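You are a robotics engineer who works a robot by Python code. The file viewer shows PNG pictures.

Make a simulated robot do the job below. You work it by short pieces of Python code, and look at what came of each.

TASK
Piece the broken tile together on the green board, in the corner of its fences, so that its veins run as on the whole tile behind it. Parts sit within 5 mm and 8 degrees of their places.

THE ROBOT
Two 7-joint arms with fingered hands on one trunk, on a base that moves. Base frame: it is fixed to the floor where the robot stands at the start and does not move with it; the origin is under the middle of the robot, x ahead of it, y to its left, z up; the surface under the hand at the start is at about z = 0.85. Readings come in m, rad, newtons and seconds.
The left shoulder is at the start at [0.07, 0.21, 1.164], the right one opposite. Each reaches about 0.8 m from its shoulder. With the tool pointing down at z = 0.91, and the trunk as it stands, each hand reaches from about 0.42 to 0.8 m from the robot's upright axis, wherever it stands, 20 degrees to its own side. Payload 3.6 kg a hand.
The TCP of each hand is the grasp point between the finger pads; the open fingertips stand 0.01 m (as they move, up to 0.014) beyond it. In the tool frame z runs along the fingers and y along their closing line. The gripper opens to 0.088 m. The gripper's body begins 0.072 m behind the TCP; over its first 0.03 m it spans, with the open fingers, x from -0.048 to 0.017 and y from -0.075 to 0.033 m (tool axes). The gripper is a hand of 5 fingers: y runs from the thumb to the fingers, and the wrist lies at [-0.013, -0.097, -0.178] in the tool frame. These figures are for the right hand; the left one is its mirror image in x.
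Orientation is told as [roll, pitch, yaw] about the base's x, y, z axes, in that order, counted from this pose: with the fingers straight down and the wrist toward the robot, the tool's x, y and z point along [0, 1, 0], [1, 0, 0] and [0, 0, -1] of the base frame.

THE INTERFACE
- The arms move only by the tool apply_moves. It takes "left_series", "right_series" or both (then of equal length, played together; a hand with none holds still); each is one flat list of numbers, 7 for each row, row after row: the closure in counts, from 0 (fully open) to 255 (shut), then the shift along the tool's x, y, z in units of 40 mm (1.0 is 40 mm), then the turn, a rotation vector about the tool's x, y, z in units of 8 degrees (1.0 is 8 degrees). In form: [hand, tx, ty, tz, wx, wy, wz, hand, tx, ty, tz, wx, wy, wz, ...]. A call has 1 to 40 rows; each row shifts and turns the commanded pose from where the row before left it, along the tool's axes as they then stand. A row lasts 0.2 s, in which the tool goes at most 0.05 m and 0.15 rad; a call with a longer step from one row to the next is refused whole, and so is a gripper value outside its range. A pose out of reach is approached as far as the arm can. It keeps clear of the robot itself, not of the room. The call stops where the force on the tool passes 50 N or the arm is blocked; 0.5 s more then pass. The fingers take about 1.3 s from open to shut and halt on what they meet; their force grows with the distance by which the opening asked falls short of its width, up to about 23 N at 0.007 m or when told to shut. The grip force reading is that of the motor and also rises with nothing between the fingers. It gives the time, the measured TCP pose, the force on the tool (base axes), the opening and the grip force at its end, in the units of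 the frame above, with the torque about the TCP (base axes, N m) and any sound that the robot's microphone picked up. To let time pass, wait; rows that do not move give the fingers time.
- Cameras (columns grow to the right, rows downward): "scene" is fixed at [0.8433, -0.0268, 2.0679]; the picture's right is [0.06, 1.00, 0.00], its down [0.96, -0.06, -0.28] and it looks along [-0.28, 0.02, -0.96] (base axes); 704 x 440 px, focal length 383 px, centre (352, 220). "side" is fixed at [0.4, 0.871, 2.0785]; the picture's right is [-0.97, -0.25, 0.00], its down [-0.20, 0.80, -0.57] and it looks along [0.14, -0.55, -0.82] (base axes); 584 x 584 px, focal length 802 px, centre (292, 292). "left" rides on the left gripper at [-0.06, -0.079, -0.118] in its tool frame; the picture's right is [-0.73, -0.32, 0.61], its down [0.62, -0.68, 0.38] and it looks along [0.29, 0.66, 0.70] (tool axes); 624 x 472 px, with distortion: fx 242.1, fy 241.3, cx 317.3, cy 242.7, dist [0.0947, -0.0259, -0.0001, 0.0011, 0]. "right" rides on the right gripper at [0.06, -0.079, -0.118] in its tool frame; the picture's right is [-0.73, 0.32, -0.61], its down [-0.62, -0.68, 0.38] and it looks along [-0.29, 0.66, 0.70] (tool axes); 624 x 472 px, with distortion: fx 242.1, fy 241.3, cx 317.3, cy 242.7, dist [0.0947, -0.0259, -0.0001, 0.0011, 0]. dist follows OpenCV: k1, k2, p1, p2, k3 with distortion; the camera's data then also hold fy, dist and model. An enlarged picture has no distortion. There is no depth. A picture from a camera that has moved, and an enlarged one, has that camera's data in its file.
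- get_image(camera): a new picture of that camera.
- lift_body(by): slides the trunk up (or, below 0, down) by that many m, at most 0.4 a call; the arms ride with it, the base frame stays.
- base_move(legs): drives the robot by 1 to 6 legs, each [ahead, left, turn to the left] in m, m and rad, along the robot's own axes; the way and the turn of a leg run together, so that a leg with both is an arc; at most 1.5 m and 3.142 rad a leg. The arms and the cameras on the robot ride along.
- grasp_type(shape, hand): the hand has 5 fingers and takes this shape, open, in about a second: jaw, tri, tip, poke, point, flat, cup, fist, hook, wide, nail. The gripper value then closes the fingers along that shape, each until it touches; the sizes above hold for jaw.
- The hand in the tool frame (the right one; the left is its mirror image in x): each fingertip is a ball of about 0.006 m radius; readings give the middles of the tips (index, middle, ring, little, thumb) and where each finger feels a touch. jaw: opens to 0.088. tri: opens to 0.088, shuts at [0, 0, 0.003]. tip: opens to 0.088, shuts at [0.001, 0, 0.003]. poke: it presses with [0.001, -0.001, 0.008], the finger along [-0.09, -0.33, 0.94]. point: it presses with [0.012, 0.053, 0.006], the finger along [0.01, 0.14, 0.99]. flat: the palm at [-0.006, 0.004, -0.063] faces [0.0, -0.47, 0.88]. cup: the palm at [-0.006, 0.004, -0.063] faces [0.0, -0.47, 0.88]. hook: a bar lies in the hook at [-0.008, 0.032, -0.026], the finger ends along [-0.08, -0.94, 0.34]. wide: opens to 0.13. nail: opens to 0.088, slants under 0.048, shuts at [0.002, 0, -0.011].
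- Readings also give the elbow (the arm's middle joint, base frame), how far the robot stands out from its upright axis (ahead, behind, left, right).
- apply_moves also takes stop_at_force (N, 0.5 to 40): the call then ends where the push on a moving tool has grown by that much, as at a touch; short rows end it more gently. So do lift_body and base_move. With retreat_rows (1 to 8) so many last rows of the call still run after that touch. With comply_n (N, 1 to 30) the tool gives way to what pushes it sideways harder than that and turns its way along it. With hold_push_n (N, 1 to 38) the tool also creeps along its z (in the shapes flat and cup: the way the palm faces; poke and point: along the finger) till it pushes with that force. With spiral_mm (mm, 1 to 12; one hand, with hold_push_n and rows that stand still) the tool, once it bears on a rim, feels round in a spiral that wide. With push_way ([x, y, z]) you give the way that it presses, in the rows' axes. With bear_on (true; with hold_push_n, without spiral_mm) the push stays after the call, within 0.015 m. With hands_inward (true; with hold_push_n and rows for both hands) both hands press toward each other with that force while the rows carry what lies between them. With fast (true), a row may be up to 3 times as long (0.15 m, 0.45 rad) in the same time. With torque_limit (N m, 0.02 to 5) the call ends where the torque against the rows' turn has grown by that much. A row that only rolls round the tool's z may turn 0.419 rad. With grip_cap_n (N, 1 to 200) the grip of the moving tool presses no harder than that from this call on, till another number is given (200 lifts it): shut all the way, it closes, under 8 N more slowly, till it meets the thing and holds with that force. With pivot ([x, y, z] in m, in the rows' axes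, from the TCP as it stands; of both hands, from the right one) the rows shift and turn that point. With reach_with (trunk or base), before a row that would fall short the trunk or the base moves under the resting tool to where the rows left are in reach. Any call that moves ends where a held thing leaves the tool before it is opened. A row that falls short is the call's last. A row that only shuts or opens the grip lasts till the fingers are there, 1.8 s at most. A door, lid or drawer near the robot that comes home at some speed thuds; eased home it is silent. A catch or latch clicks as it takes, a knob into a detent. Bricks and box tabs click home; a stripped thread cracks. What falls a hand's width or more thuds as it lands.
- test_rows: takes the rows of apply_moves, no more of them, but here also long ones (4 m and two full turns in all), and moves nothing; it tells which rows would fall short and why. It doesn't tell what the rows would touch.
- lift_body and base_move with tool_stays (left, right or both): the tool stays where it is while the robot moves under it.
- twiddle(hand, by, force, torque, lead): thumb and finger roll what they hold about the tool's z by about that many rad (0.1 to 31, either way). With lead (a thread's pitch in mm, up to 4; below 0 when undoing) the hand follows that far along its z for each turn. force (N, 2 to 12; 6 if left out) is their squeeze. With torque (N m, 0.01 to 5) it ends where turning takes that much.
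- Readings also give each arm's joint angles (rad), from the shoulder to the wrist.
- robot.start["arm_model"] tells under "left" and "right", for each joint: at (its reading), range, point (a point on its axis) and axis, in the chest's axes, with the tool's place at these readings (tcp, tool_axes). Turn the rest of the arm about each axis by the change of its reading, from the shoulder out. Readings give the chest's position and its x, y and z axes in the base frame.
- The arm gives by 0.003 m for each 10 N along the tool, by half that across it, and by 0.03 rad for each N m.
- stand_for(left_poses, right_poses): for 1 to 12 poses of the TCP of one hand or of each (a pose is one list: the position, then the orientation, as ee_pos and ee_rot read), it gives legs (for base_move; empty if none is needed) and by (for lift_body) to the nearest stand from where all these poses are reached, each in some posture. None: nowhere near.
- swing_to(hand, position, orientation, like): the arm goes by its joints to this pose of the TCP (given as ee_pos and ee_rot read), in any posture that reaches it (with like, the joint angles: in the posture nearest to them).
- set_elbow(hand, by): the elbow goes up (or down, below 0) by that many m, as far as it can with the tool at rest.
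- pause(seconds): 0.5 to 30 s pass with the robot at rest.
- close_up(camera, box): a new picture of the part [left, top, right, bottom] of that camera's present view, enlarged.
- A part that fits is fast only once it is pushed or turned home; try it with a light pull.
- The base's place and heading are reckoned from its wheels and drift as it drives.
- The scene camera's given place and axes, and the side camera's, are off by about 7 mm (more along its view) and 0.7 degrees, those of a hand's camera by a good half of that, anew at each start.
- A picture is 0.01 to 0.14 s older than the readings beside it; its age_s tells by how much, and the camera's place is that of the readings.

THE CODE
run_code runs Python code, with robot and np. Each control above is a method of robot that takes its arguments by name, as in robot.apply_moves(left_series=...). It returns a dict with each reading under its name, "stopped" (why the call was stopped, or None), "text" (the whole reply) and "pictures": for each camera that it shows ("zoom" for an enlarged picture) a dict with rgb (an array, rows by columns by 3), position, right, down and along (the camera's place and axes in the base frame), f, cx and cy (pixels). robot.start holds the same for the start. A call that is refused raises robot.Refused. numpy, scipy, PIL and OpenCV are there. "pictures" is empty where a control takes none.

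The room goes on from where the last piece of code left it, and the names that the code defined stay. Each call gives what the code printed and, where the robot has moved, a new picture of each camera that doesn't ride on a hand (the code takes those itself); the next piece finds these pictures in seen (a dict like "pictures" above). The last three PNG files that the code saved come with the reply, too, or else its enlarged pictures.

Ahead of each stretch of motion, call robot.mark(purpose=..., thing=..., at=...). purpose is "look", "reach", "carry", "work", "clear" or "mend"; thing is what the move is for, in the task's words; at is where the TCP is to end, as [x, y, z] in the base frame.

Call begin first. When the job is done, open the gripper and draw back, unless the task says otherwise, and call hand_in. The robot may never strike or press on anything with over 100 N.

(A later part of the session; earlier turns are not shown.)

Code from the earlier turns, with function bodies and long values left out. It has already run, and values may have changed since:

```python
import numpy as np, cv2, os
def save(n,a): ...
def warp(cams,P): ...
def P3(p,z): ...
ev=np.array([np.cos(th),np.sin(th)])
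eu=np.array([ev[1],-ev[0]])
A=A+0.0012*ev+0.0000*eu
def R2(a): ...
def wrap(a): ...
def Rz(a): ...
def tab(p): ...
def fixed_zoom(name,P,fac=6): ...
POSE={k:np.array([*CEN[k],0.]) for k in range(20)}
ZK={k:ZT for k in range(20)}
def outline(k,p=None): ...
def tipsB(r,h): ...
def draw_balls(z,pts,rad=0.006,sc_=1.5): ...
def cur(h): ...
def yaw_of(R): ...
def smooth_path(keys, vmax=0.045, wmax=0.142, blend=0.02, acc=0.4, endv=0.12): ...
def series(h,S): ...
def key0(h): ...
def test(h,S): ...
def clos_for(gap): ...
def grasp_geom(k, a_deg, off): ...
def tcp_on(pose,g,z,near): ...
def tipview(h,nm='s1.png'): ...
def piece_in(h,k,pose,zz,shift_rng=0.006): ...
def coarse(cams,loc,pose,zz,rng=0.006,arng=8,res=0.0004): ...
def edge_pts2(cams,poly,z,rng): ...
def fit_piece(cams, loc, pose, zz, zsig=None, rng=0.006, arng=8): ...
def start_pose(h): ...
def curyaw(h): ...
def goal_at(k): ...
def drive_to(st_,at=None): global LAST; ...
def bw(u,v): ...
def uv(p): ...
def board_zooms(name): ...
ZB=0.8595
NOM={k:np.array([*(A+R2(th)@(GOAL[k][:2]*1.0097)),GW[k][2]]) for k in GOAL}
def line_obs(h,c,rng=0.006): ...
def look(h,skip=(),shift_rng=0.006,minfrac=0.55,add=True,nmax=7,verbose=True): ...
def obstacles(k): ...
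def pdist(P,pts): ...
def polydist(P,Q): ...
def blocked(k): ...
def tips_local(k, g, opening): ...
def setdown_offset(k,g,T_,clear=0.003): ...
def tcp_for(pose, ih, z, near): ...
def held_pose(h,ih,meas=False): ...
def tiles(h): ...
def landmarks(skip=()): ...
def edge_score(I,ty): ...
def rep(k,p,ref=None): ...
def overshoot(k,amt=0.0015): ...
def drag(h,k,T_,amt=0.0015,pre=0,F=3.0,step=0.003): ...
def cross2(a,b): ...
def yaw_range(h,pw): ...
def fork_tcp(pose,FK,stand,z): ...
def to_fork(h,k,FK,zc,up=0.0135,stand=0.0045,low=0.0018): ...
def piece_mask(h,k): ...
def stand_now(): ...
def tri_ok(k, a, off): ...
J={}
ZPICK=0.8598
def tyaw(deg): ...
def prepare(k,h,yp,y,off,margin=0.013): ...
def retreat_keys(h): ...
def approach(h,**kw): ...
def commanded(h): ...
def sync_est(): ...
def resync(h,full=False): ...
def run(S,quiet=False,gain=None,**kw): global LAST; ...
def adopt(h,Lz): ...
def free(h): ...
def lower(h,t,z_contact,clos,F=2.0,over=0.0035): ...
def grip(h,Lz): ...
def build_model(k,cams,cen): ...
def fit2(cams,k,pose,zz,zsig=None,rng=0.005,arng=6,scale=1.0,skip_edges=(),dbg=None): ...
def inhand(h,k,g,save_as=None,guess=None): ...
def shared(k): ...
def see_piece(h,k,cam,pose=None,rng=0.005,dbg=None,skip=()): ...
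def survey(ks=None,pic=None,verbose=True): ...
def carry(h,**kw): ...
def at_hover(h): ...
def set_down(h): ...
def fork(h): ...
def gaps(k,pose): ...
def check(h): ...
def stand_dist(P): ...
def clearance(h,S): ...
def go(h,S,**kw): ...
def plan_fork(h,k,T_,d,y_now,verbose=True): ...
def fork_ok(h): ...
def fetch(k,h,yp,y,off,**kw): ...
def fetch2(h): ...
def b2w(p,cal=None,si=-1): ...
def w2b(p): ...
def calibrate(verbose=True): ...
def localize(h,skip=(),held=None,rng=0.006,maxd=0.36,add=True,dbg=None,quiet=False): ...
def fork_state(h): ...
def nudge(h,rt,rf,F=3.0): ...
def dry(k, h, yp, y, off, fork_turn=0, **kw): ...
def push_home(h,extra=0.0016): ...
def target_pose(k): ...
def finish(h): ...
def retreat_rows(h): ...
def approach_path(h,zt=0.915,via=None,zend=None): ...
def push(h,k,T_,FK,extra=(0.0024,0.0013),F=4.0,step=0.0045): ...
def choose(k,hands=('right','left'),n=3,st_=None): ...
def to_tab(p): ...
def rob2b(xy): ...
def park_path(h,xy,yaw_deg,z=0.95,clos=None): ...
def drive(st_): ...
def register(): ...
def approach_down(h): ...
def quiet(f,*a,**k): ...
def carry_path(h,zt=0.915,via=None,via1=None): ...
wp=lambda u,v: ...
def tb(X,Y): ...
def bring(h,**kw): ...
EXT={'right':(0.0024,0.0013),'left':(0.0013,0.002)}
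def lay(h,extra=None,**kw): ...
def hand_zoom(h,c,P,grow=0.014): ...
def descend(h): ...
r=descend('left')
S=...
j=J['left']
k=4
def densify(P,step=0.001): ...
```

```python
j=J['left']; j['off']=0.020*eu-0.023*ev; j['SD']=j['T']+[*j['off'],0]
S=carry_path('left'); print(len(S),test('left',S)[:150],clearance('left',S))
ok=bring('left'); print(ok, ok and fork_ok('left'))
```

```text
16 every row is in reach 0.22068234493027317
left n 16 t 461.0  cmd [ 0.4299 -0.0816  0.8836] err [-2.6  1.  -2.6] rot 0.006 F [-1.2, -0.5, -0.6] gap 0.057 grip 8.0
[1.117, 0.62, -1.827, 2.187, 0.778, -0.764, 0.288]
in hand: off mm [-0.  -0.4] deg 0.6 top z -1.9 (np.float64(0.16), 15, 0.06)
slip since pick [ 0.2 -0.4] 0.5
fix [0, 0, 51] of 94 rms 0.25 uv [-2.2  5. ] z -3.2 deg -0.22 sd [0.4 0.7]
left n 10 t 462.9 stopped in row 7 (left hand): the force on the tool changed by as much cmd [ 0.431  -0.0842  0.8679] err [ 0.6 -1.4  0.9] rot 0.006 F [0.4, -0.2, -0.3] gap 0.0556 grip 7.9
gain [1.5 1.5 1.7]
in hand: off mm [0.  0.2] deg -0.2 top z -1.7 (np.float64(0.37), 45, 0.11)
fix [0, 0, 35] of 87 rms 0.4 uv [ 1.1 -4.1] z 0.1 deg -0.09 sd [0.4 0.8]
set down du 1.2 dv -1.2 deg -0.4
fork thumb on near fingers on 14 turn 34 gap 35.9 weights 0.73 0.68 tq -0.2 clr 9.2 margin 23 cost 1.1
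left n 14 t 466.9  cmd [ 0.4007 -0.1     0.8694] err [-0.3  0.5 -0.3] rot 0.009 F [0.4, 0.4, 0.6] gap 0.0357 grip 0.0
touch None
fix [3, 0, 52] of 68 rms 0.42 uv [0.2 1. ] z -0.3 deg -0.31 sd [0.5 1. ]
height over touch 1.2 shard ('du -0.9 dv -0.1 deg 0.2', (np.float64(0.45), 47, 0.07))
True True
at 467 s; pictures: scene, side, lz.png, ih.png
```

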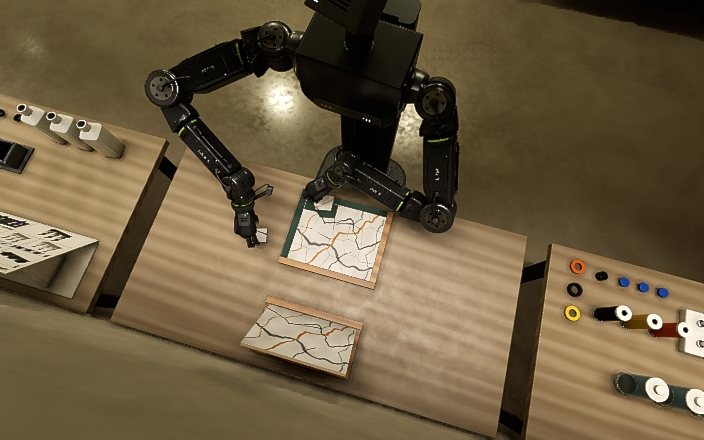

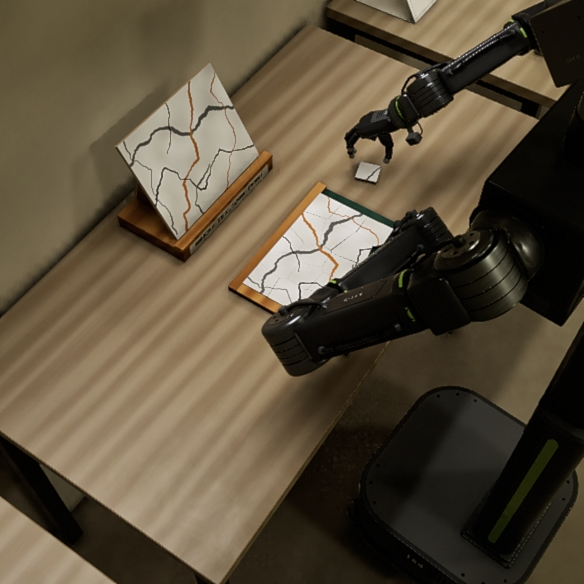

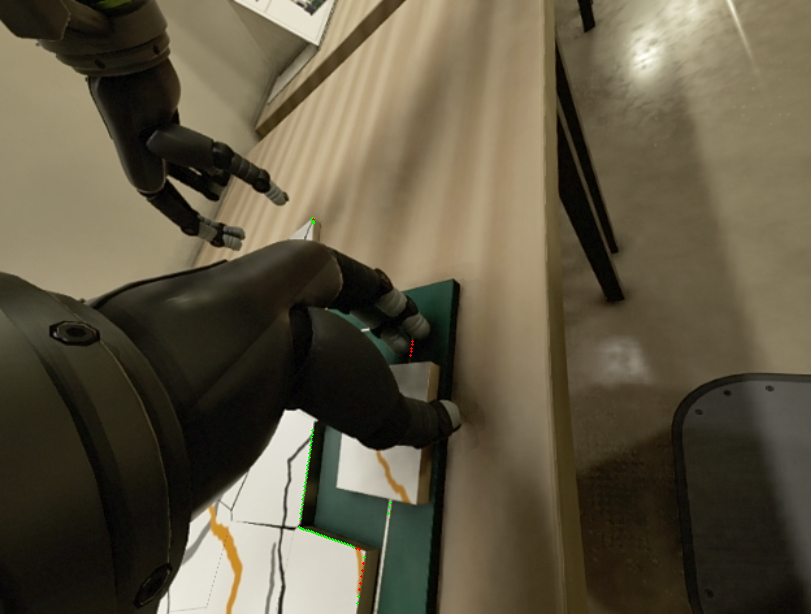

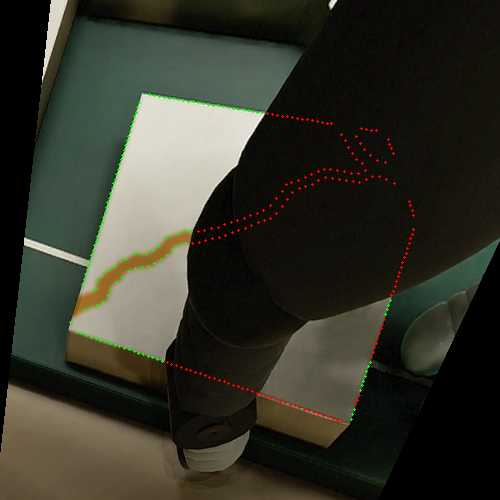

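```python
h='left'; j=J[h]; k=4; p_hand=POSE[4].copy(); survey([4]); print('fixed camera vs hand camera',rep(4,POSE[4],p_hand))
def push_bent(h,way,F=4.0,step=0.0045):
    j=J[h]; FK=j['FK']; T_=j['T']; adopt(h,j['Lz']); k0=np.array(key0(h)); ex=np.linalg.solve(np.stack([FK['nt'],FK['nf']]),EXT[h])
    t=np.array(tcp_on(T_,(FK['g'][0]-ex,FK['g'][1]),k0[2],FK['yb'])); w=np.array(tcp_on(T_+[*way,0],(FK['g'][0]-ex,FK['g'][1]),k0[2],FK['yb']))
    L1=np.linalg.norm(w[:2]-k0[:2]); L=L1+np.linalg.norm(t[:2]-w[:2]); s_=[];rem=L
    for st_ in(0.001,0.0015,0.0022,0.003): s_.append(rem); rem-=st_
    n=int(np.ceil(rem/step)); s_+=[rem*i/n for i in range(n,0,-1)]
    S=np.array([[np.interp(a,[0,L1,L],[k0[0],w[0],t[0]]),np.interp(a,[0,L1,L],[k0[1],w[1],t[1]]),k0[2],k0[3]+(t[3]-k0[3])*a/L,k0[4]] for a in sorted(s_)])
    print(np.round([uv(A+(s[:2]-t[:2]))*1000 for s in np.vstack([k0,S])],1).tolist())
    return S
S=push_bent(h,0.005*eu-0.013*ev); print(EXT[h],test(h,S))
```

```text
4 not seen (np.float64(0.48), 27, 0.09)
fixed camera vs hand camera du 0.0 dv 0.0 deg 0.0
[[28.1, 28.8], [24.6, 26.3], [21.1, 23.9], [17.5, 21.5], [14.0, 19.1], [10.5, 16.7], [6.9, 14.3], [4.3, 11.2], [2.8, 7.2], [1.7, 4.4], [0.9, 2.3], [0.4, 0.9], [0.0, 0.0]]
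(0.0013, 0.002) every row is in reach
at 467 s; pictures: scene, side, 2711_zoom.png, 2712_zoom.png
```

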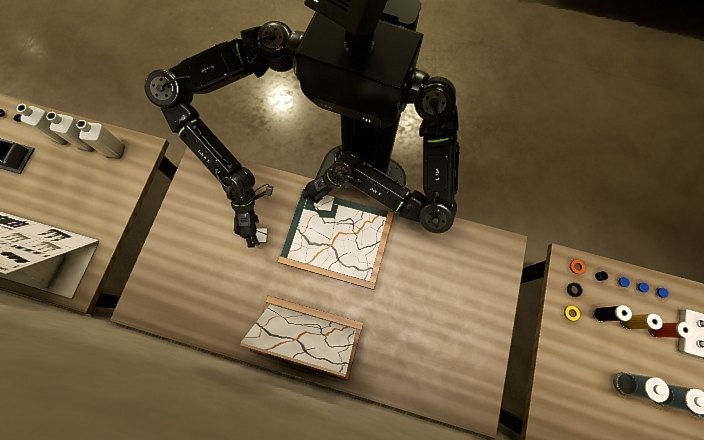

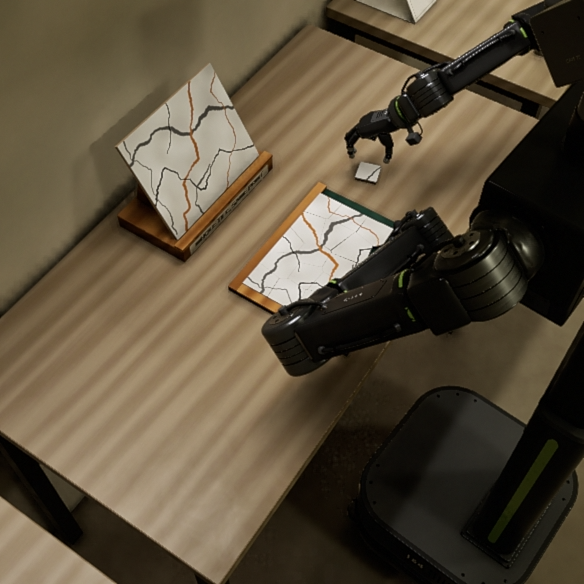

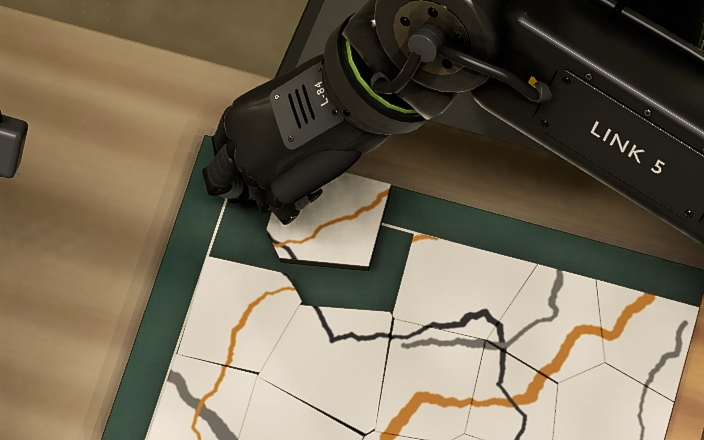

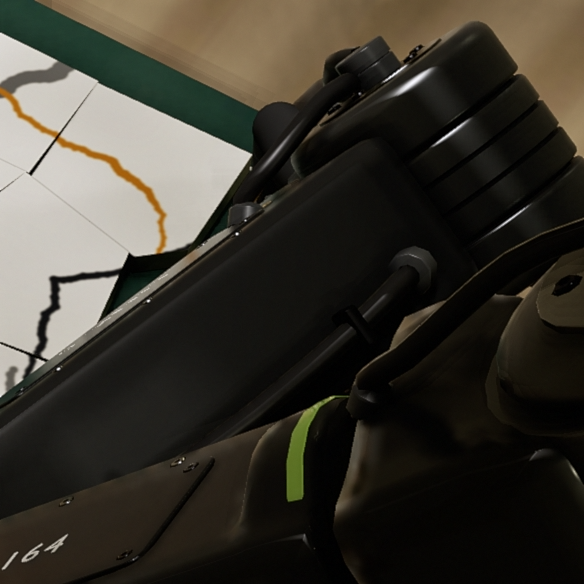

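```python
res=fit2([fixed_zoom('scene',P3(POSE[4][:2],ZK[4]))],4,POSE[4],ZK[4],None,0.004,5); print('scene vs hand',rep(4,res[0],p_hand),res[2:])
if np.linalg.norm(res[0][:2]-p_hand[:2])<0.002:
    r=run({h:S},stop_at_force=4.0); print('touch',r.get(h+'_touch'))
    POSE[4]=j['T'].copy(); res=check(h)
    if res: print('pads',np.round(np.array(fork_state(h))*1000,1))
    survey([4,13,18,7],pic='b.png')
```

```text
scene vs hand du -0.1 dv 0.1 deg -0.4 (np.float64(0.62), 70, 0.11)
left n 12 t 469.6  cmd [ 0.4371 -0.083   0.8694] err [ 0.6 -0.7  0.3] rot 0.007 F [-1.3, 0.4, -0.4] gap 0.0359 grip 0.1
touch [None, [0.0101, 0.0207, 0.0027], None, None, [0.0028, -0.0213, 0.0025]]
fix [46, 0, 49] of 127 rms 0.36 uv [ 1.1 -1.3] z -0.2 deg -0.22 sd [0.6 0.6]
gain [1.6 1.7 2. ]
home? du -0.4 dv -1.1 deg -0.7 | nominal du -2.0 dv -1.9 deg 0.2 (np.float64(0.49), 39, 0.12) {18: (-0.4, 0.2), 7: (-0.2, 0.1), 13: (-1.6, -0.3)}
pads [4.5 5.6 3.4 5.2]
4 not seen (np.float64(0.25), 12, 0.11)
13 du -1.2 dv -1.4 deg 0.4 moved 1.0 scene (np.float64(0.72), 24, 0.13)
18 du -1.7 dv -0.6 deg 1.4 moved 0.5 scene (np.float64(0.8), 56, 0.1)
7 du -1.6 dv -1.6 deg 0.4 moved 0.5 scene (np.float64(0.96), 53, 0.15)
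at 470 s; pictures: scene, side, ih.png, b.png
```

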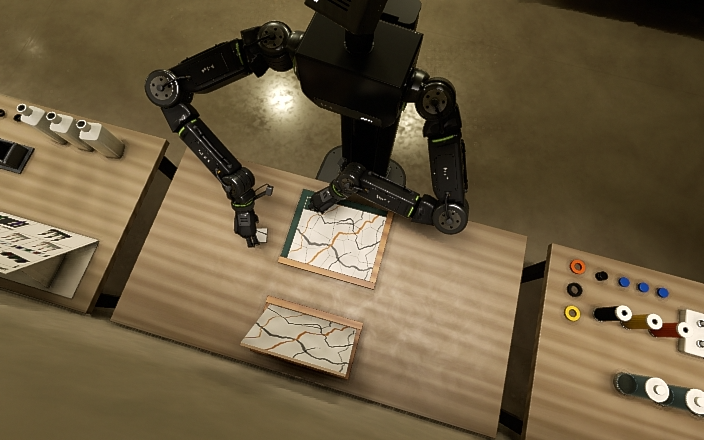

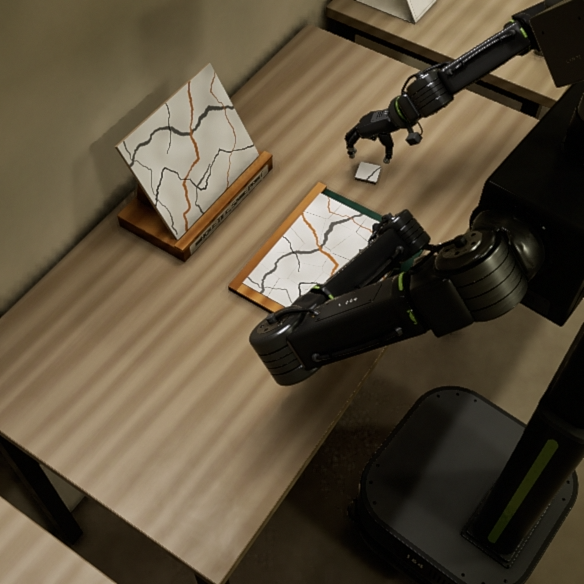

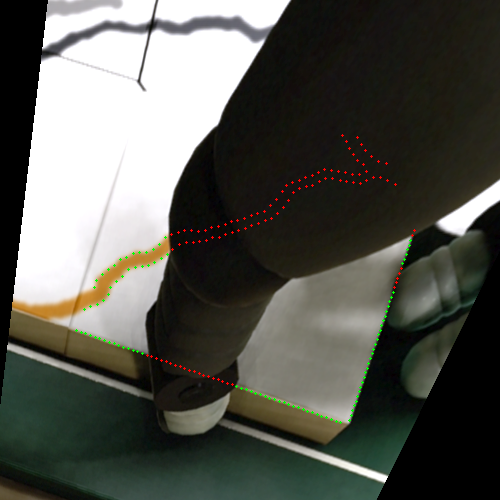

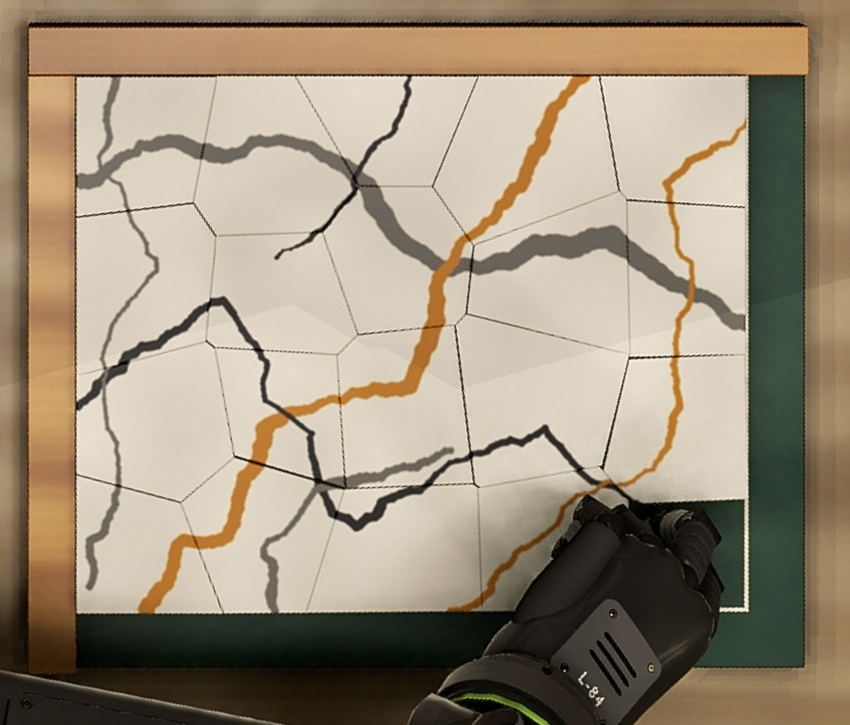

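```python
finish('left')
for xy,yw in [((0.43,0.40),-20),((0.45,0.38),-30),((0.47,0.36),-30)]:
    S=park_path('left',xy,yw,z=0.95,clos=0); t=test('left',S); print(xy,yw,len(S),t[:160],clearance('left',S))
S=park_path('left',(0.45,0.38),-30,z=0.95,clos=0)
print(np.round([[*tab(s[:2]),s[2],np.degrees(s[3]),s[4]] for s in S],3).tolist())
```

```text
(0.43, 0.4) -20 16 every row is in reach 0.16321542121863086
(0.45, 0.38) -30 16 every row is in reach 0.14399323671999115
(0.47, 0.36) -30 16 every row is in reach 0.12352383837406554
[[0.438, 0.065, 0.87, -74.53, 150.997], [0.436, 0.063, 0.874, -74.53, 150.997], [0.435, 0.062, 0.883, -74.53, 150.997], [0.436, 0.064, 0.898, -74.45, 150.398], [0.448, 0.09, 0.907, -73.09, 140.191], [0.466, 0.127, 0.917, -71.138, 125.542], [0.484, 0.165, 0.924, -69.144, 110.582], [0.502, 0.204, 0.929, -67.132, 95.48], [0.52, 0.242, 0.932, -65.112, 80.327], [0.538, 0.281, 0.936, -63.093, 65.175], [0.556, 0.319, 0.939, -61.074, 50.022], [0.575, 0.358, 0.942, -59.055, 34.87], [0.591, 0.393, 0.945, -57.206, 20.998], [0.604, 0.42, 0.948, -55.813, 10.545], [0.612, 0.438, 0.949, -54.88, 3.545], [0.616, 0.447, 0.95, -54.408, 0.0]]
at 470 s; pictures: scene, side
```

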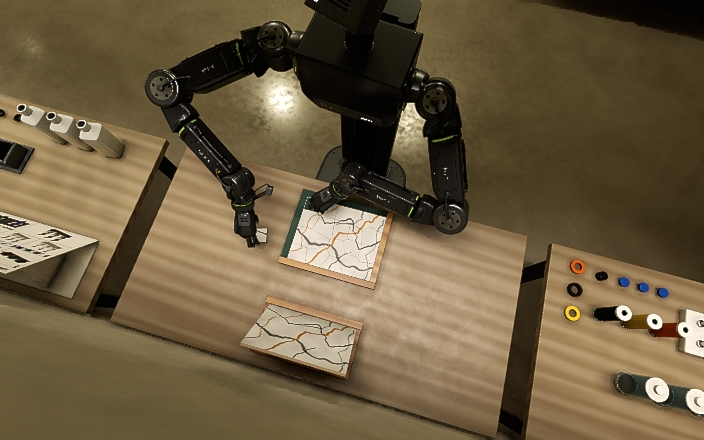

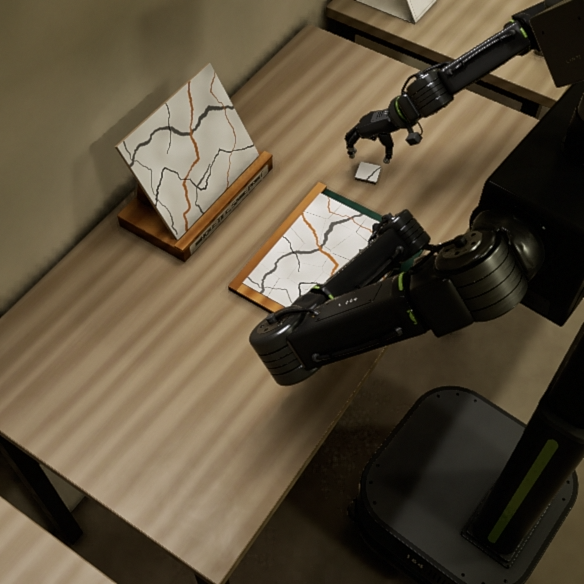

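```python
S=park_path('left',(0.41,0.43),-20,z=0.95,clos=0)
robot.mark(purpose='clear',thing='the pieced tile on the green board',at=[float(v) for v in S[-1,:3]])
r=go('left',S)
if r and not r['stopped']:
    J['left_fork']=None
    r=descend('right'); print(r)
    if r is not None:
        for d in (0,0.03):
            S=carry_path('right',via=d*ev); print(d,len(S),test('right',S)[:150],clearance('right',S))
```

```text
left n 17 t 473.5  cmd [0.7141 0.2781 0.95  ] err [ 0.6 -1.6  1.8] rot 0.011 F [0.2, -0.2, 0.3] gap 0.087 grip 0.1
right n 3 t 474.6  cmd [ 0.5312 -0.2952  0.8758] err [ 1.4  0.1 -0.6] rot 0.004 F [0.0, -0.3, 0.1] gap 0.0567 grip 0.0
13 du -1.2 dv -1.4 deg 0.3 moved 0.0 scene (np.float64(1.0), 24, 0.05)
15 du -2.0 dv -0.2 deg 0.1 moved 0.1 side (np.float64(1.0), 45, 0.03)
18 du -1.6 dv -0.6 deg 1.4 moved 0.1 scene (np.float64(0.81), 56, 0.1)
4 du -2.1 dv -1.9 deg 0.4 moved 0.1 scene (np.float64(0.95), 64, 0.14)
fix [0, 6, 138] of 152 rms 0.3 uv [-0.7 -2.3] z -2.2 deg 0.12 sd [0.2 0.4]
shard to pick ('du 0.0 dv -0.1 deg 0.1', (np.float64(0.71), 58, 0.1))
right n 10 t 476.9 stopped in row 9 (right hand): the force on the tool changed by as muc cmd [ 0.5286 -0.2955  0.8609] err [ 0.8  0.9 -1.1] rot 0.002 F [-0.1, -0.2, 1.0] gap 0.0566 grip 0.0
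right n 1 t 478.8  cmd [ 0.5286 -0.2955  0.8609] err [ 0.9  0.8 -0.9] rot 0.003 F [-0.3, -0.1, 1.1] gap 0.0394 grip 8.1
[[0.0077, 0.0209, 0.0029], [-0.0074, 0.0233, 0.0056], None, None, [-0.0004, -0.0238, 0.0034]]
in hand: off mm [-0.9 -0. ] deg 0.1 top z 0.5 (np.float64(0.52), 41, 0.12)
(array([-9.45876792e-04, -3.52937144e-05, -6.22267291e+00]), np.float64(0.0004542215563100853), np.float64(0.52), 41)
target du -2.5 dv -1.0 deg 0.6 offset uv [ 4.6 19.5]
0 24 every row is in reach 0.1287843157906892
0.03 24 every row is in reach 0.12470427292878299
at 479 s; pictures: scene, side, b.png, ih.png
```

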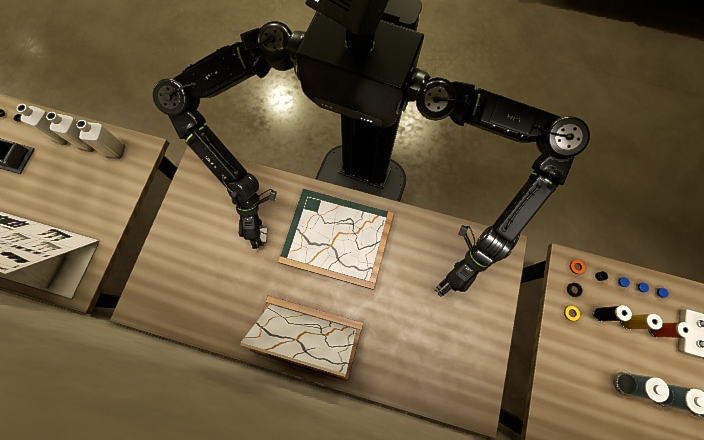

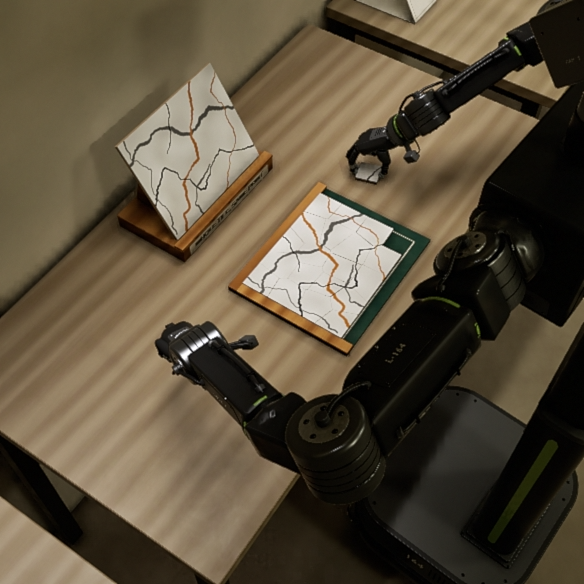

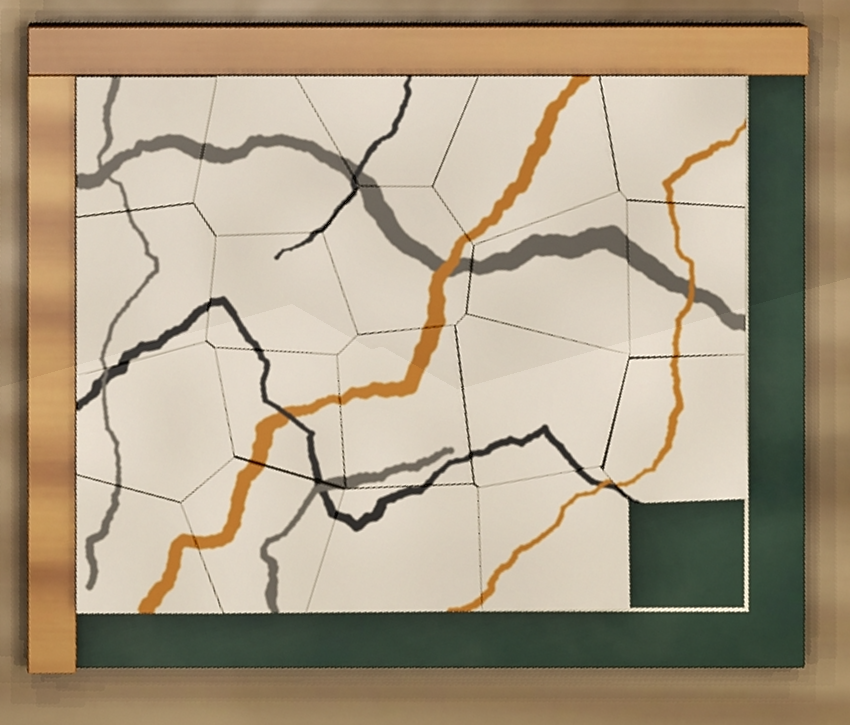

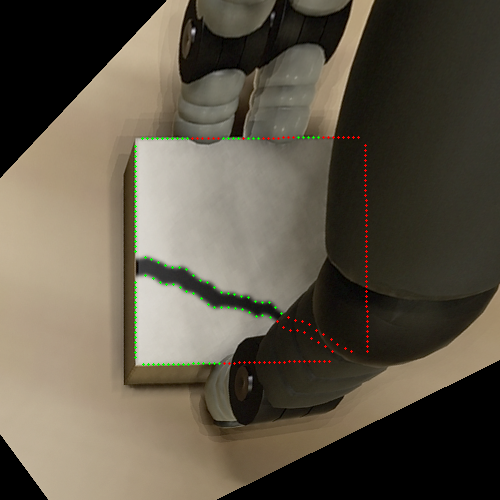

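```python
j=J['right']; j['off']=0.007*eu-0.0195*ev; j['SD']=j['T']+[*j['off'],0]
r=lay('right')
```

```text
right n 24 t 484.1  cmd [ 0.4154 -0.1189  0.8836] err [0.7 0.5 1.1] rot 0.005 F [0.0, 0.0, -0.1] gap 0.0394 grip 8.4
[1.471, 0.332, -2.087, 1.794, 2.019, -1.243, -1.981]
in hand: off mm [-0.5 -0.8] deg 1.7 top z 0.1 (np.float64(0.49), 40, 0.14)
slip since pick [ 0.4 -0.8] 1.5
fix [15, 4, 130] of 161 rms 0.49 uv [-2.6  0.2] z -0.8 deg 0.27 sd [0.3 0.3]
right n 10 t 486.4 stopped in row 9 (right hand): the force on the tool changed by as muc cmd [ 0.4144 -0.1226  0.8691] err [-0.5 -1.2 -1.3] rot 0.008 F [0.3, -0.6, 0.4] gap 0.0394 grip 8.6
in hand: off mm [-0.4 -0. ] deg -0.1 top z -0.1 (np.float64(0.51), 41, 0.12)
fix [4, 0, 109] of 119 rms 0.54 uv [1.1 0.2] z -3.0 deg 0.39 sd [0.5 0.4]
set down du 2.3 dv 0.5 deg -1.8
fork thumb on right fingers on near turn -34 gap 26.3 weights 0.42 0.91 tq 0.3 clr 17.5 margin 80 cost 1.3
right n 14 t 490.5  cmd [ 0.3869 -0.1363  0.8706] err [-0.3 -0.1 -1.8] rot 0.005 F [-0.8, 0.1, -0.3] gap 0.0276 grip 0.0
touch None
fix [4, 0, 46] of 50 rms 0.38 uv [-0.1 -0.3] z -2.4 deg 0.22 sd [1.  0.3]
height over touch 2.0 shard ('du -0.5 dv -0.1 deg -0.2', (np.float64(0.38), 25, 0.1))
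right n 10 t 492.8  cmd [ 0.4169 -0.1302  0.8706] err [-0.8 -1.  -0.9] rot 0.008 F [-1.2, 0.3, 1.5] gap 0.0278 grip 0.1
touch [None, [-0.0094, 0.016, 0.0029], None, None, [-0.0045, -0.0166, 0.0029]]
fix [0, 0, 22] of 22 rms 0.09 uv [0.1 0.3] z -2.4 deg 0.03 sd [1.  4.1]
gain [2.2 2.2 2.6]
home? du -0.2 dv 1.2 deg 0.1 | nominal du -2.6 dv 0.2 deg 0.7 (np.float64(0.33), 22, 0.07) {4: (0.3, 0.0), 18: (1.2, 1.7)}
pads [3.9 3.8 3.7 5. ]
at 493 s; pictures: scene, side, lz.png, ih.png
```

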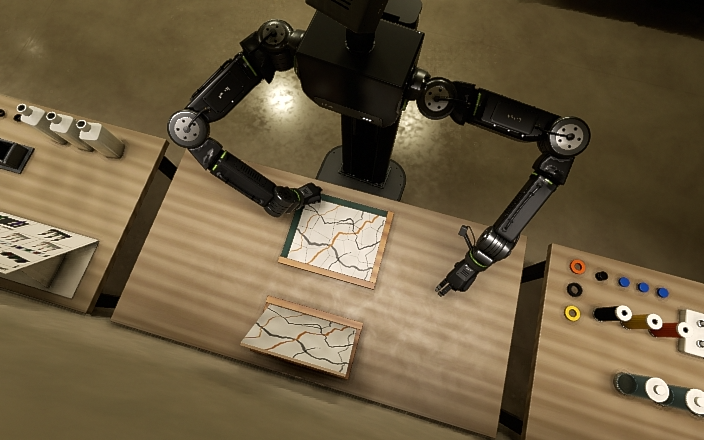

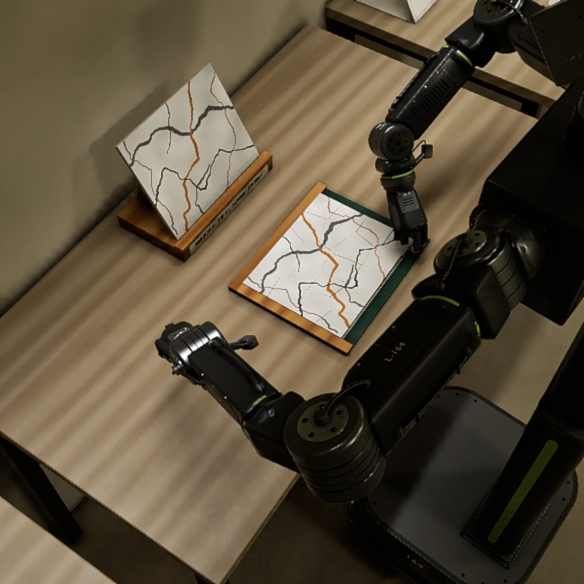

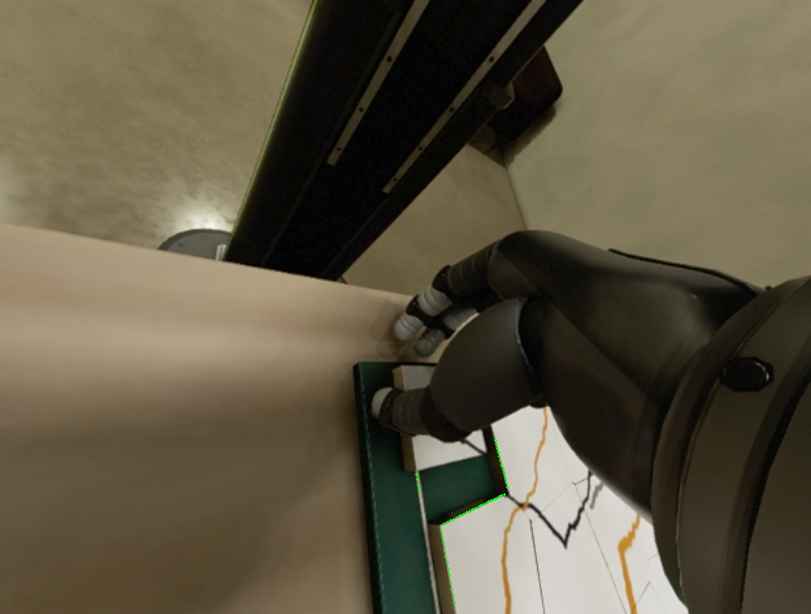

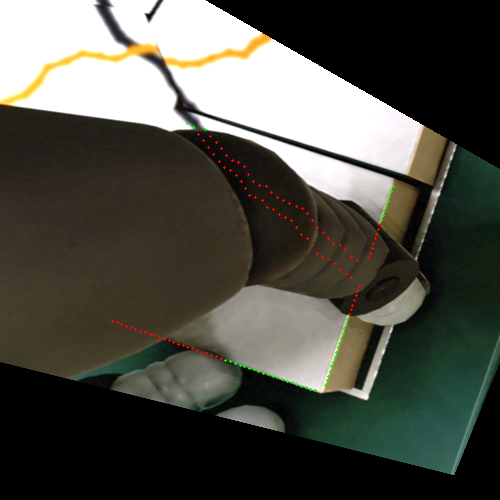

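```python
nudge('right',-0.0005,0.0018,F=3.5)
survey([18,4,15,13],pic='b.png')
z=fixed_zoom('side',P3(POSE[14][:2],ZK[14])); save('z.png',z['rgb'])
```

```text
right n 3 t 494.0  cmd [ 0.4184 -0.1312  0.8706] err [-0.5  1.4 -0.7] rot 0.008 F [-1.9, -1.1, -0.1] gap 0.0254 grip 0.1
touch [None, [-0.0101, 0.0156, 0.004], None, None, [-0.0044, -0.0167, 0.0028]]
fix [7, 0, 22] of 31 rms 0.38 uv [-0.7  0.4] z -1.6 deg 0.08 sd [1.1 4.1]
gain [1.8 1.8 2.1]
home? du -0.1 dv -0.4 deg 0.2 | nominal du -2.6 dv -1.4 deg 0.8 (np.float64(0.32), 21, 0.05) {4: (0.4, 0.0), 18: (-0.4, 0.0)}
[3.6 3.7 3.4 3.3]
18 du -1.6 dv -0.8 deg 1.4 moved 0.2 scene (np.float64(0.82), 57, 0.15)
4 du -2.5 dv -1.8 deg 0.4 moved 0.4 scene (np.float64(0.97), 61, 0.15)
15 du -2.0 dv -0.2 deg 0.1 moved 0.0 side (np.float64(1.0), 45, 0.03)
13 du -1.3 dv -1.5 deg 0.3 moved 0.1 scene (np.float64(1.0), 24, 0.06)
at 494 s; pictures: scene, side, ih.png, b.png, z.png
```

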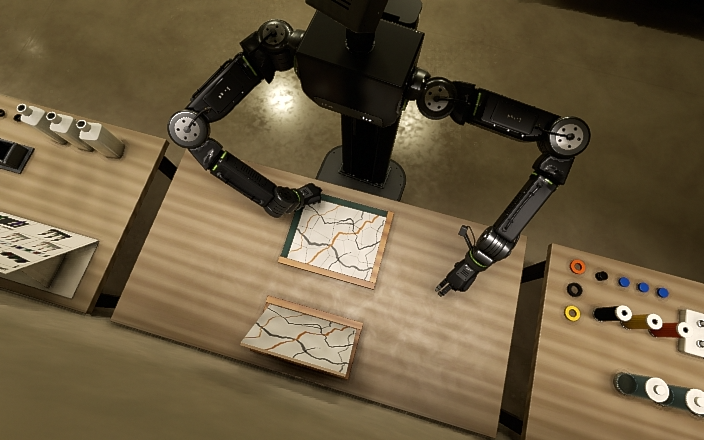

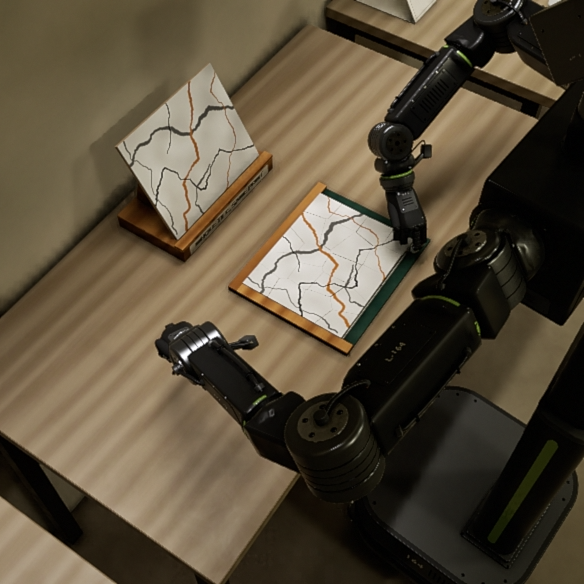

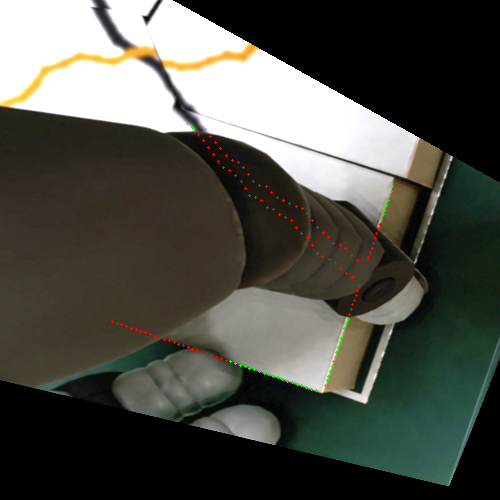

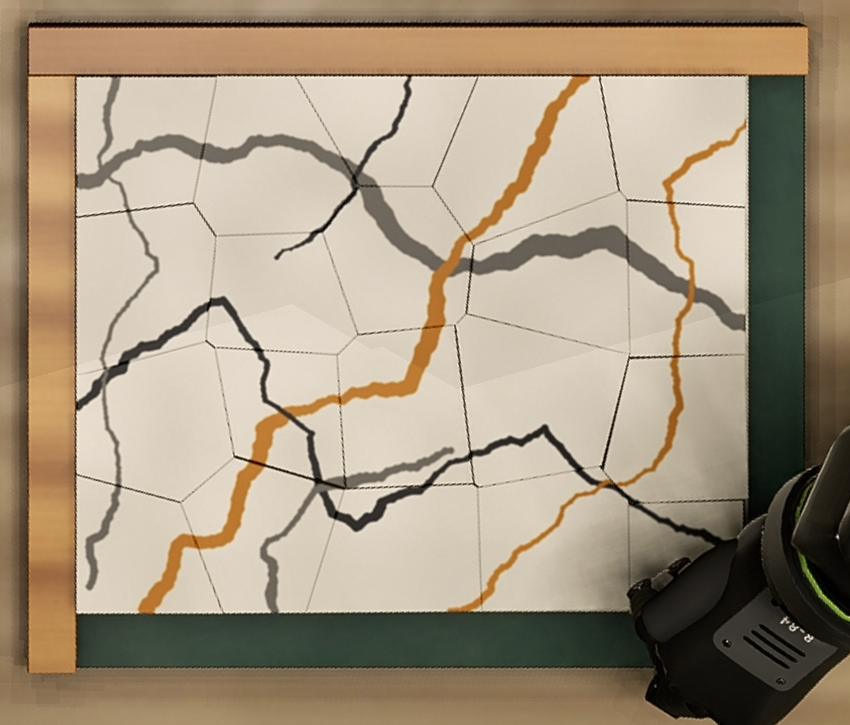

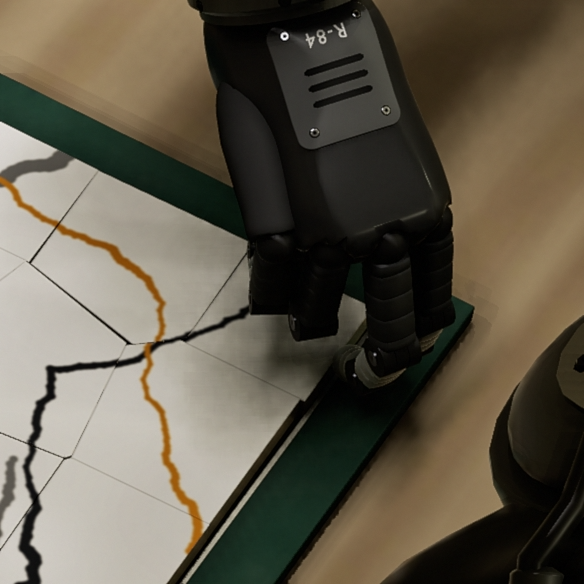

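```python
finish('right')
S=park_path('right',(0.42,-0.28),100,z=0.96,clos=0); print(len(S),test('right',S)[:160],clearance('right',S))
print(np.round([[*tab(s[:2]),s[2],np.degrees(s[3]),s[4]] for s in S],3).tolist())
robot.mark(purpose='clear',thing='the pieced tile on the green board',at=[float(v) for v in S[-1,:3]])
r=go('right',S)
if r and not r['stopped']:
    J['right_fork']=None
    out=survey(pic='b.png')
    print('worst mm',max((np.linalg.norm(POSE[k][:2]-NOM[k][:2])*1000,k) for k in NOM),'worst deg',max((abs(np.degrees(wrap(POSE[k][2]-NOM[k][2]))),k) for k in NOM))
```

```text
13 every row is in reach 0.21782687080277646
[[0.436, 0.013, 0.871, 126.061, 178.819], [0.434, 0.011, 0.876, 126.061, 178.819], [0.434, 0.011, 0.885, 126.061, 178.819], [0.434, 0.01, 0.898, 125.762, 177.76], [0.443, -0.011, 0.91, 120.908, 160.559], [0.457, -0.042, 0.922, 113.752, 135.206], [0.471, -0.074, 0.931, 106.425, 109.247], [0.484, -0.105, 0.938, 99.099, 83.288], [0.498, -0.137, 0.945, 91.776, 57.343], [0.51, -0.164, 0.951, 85.355, 34.592], [0.519, -0.185, 0.955, 80.517, 17.451], [0.525, -0.199, 0.958, 77.263, 5.922], [0.528, -0.207, 0.96, 75.592, 0.0]]
right n 13 t 497.2  cmd [ 0.4296 -0.3705  0.96  ] err [0.9 0.  1.1] rot 0.004 F [-0.1, -0.1, 0.7] gap 0.0867 grip 0.0
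19 du 0.2 dv 0.2 deg -0.0 moved 0.0 scene (np.float64(1.0), 104, 0.08)
17 du -0.7 dv -0.2 deg 0.0 moved 0.0 scene (np.float64(1.0), 15, 0.07)
12 du 0.1 dv -0.1 deg 0.0 moved 0.0 scene (np.float64(1.0), 48, 0.07)
10 du -1.3 dv 0.1 deg -0.1 moved 0.0 scene (np.float64(1.0), 40, 0.06)
11 du -0.6 dv -0.9 deg 0.0 moved 0.1 scene (np.float64(1.0), 28, 0.06)
16 du -1.1 dv -0.6 deg -0.0 moved 0.0 scene (np.float64(1.0), 31, 0.04)
5 du 0.1 dv -0.8 deg -0.0 moved 0.7 scene (np.float64(1.0), 18, 0.06)
9 du -0.6 dv -1.5 deg 0.3 moved 0.3 scene (np.float64(1.0), 53, 0.04)
1 du -1.9 dv -0.1 deg 0.0 moved 0.3 scene (np.float64(1.0), 30, 0.06)
0 du -1.2 dv -1.1 deg 0.5 moved 0.0 scene (np.float64(1.0), 25, 0.06)
3 du 0.1 dv -0.9 deg -0.0 moved 0.1 scene (np.float64(1.0), 68, 0.09)
6 du -0.7 dv -1.1 deg 0.3 moved 0.7 scene (np.float64(1.0), 59, 0.05)
7 du -1.2 dv -1.5 deg 0.5 moved 0.4 scene (np.float64(1.0), 14, 0.08)
8 du -1.7 dv -0.0 deg -0.0 moved 0.0 side (np.float64(1.0), 59, 0.09)
2 du -1.5 dv -0.8 deg 0.3 moved 0.1 scene (np.float64(1.0), 10, 0.06)
13 du -1.3 dv -1.5 deg 0.3 moved 0.0 scene (np.float64(1.0), 24, 0.07)
15 du -2.0 dv -0.2 deg 0.1 moved 0.0 side (np.float64(1.0), 45, 0.03)
18 du -1.6 dv -0.6 deg 1.3 moved 0.2 side (np.float64(1.0), 24, 0.04)
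4 du -2.3 dv -1.9 deg 0.4 moved 0.2 scene (np.float64(0.96), 32, 0.14)
14 du -3.1 dv -1.0 deg 0.4 moved 0.7 scene (np.float64(0.99), 42, 0.09)
worst mm (np.float64(3.245274943771998), 14) worst deg (np.float64(1.2588892370724716), 18)
at 497 s; pictures: scene, side, b.png
```

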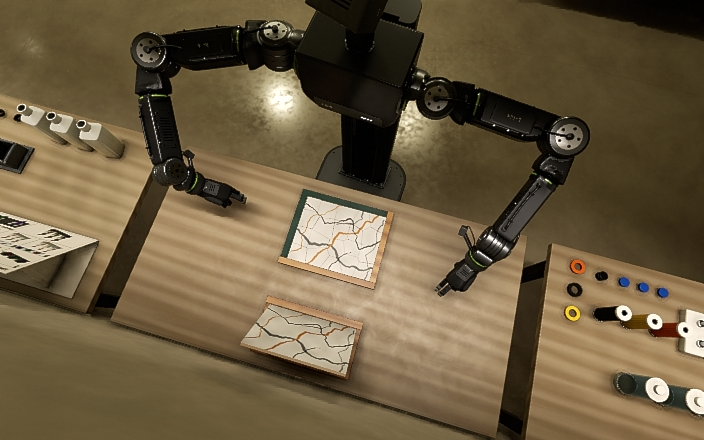

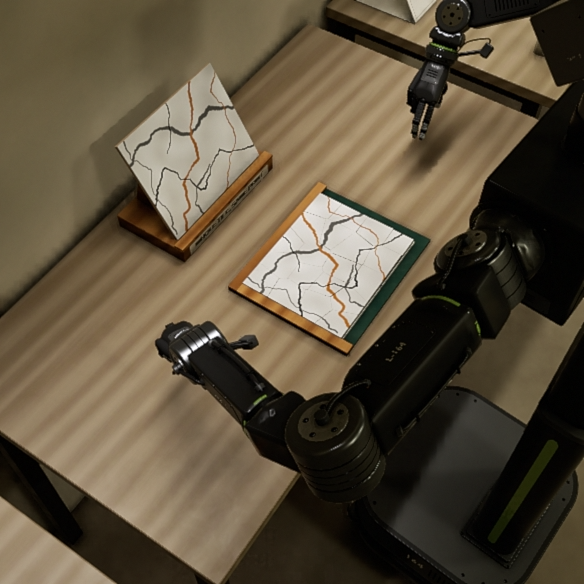

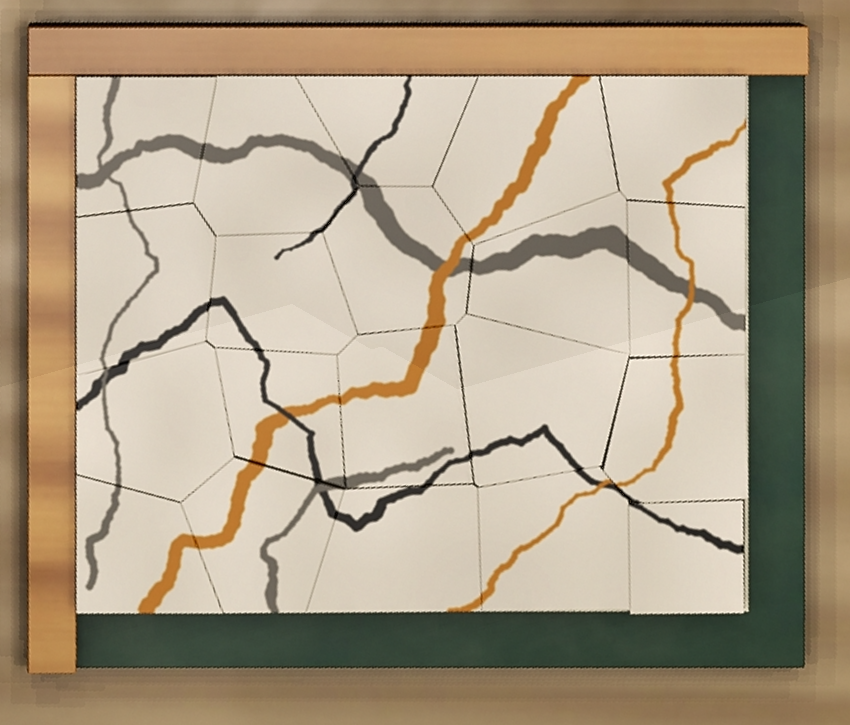

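```python
zs=robot.close_up(camera='side',box=[100,50,300,250])['pictures']['zoom']['rgb']; sc=zs.shape[1]/200
src=(np.array([[116,147],[209,64],[260,154],[180,243]],np.float32)-[100,50]).astype(np.float32)*sc
Hm=cv2.getPerspectiveTransform(src.astype(np.float32),np.array([[0,0],[540,0],[540,432],[0,432]],np.float32)); ref=cv2.warpPerspective(zs,Hm,(540,432))
U,V=np.meshgrid(np.arange(540)*0.0005,np.arange(432)*0.0005); Pw=P3(A+U[...,None]*eu-V[...,None]*ev,ZB+0.009)
mine=warp([fixed_zoom('scene',P3(bw(0.135,0.11),ZB),3)],Pw)
save('cmp.png',np.hstack([ref,np.zeros((432,12,3),np.uint8),mine.astype(np.uint8)]))
save('z.png',robot.close_up(camera='side',box=[220,170,440,370])['pictures']['zoom']['rgb'])
```

```text
at 497 s; pictures: cmp.png, z.png
```

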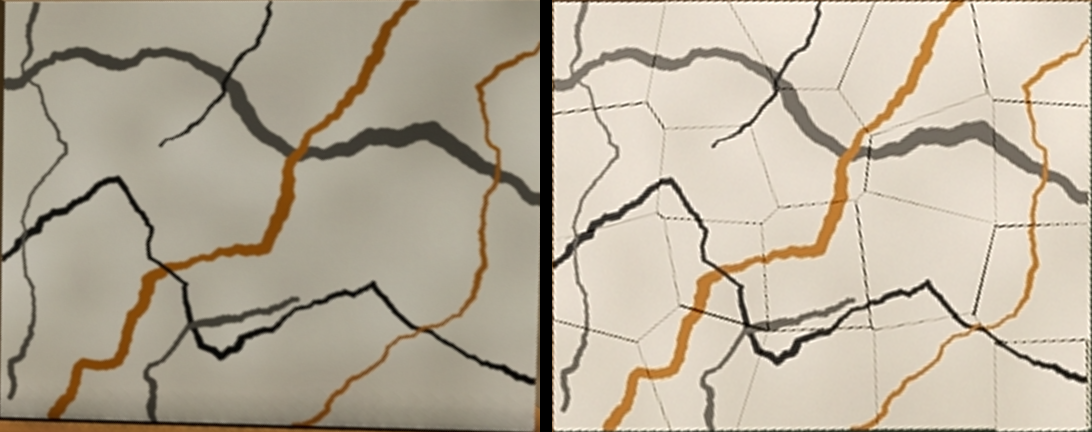

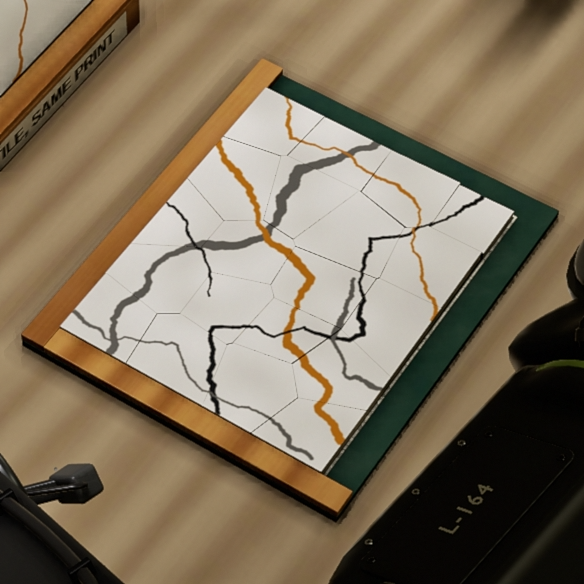

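Request:
hand_in()

```text
Handed in.
```

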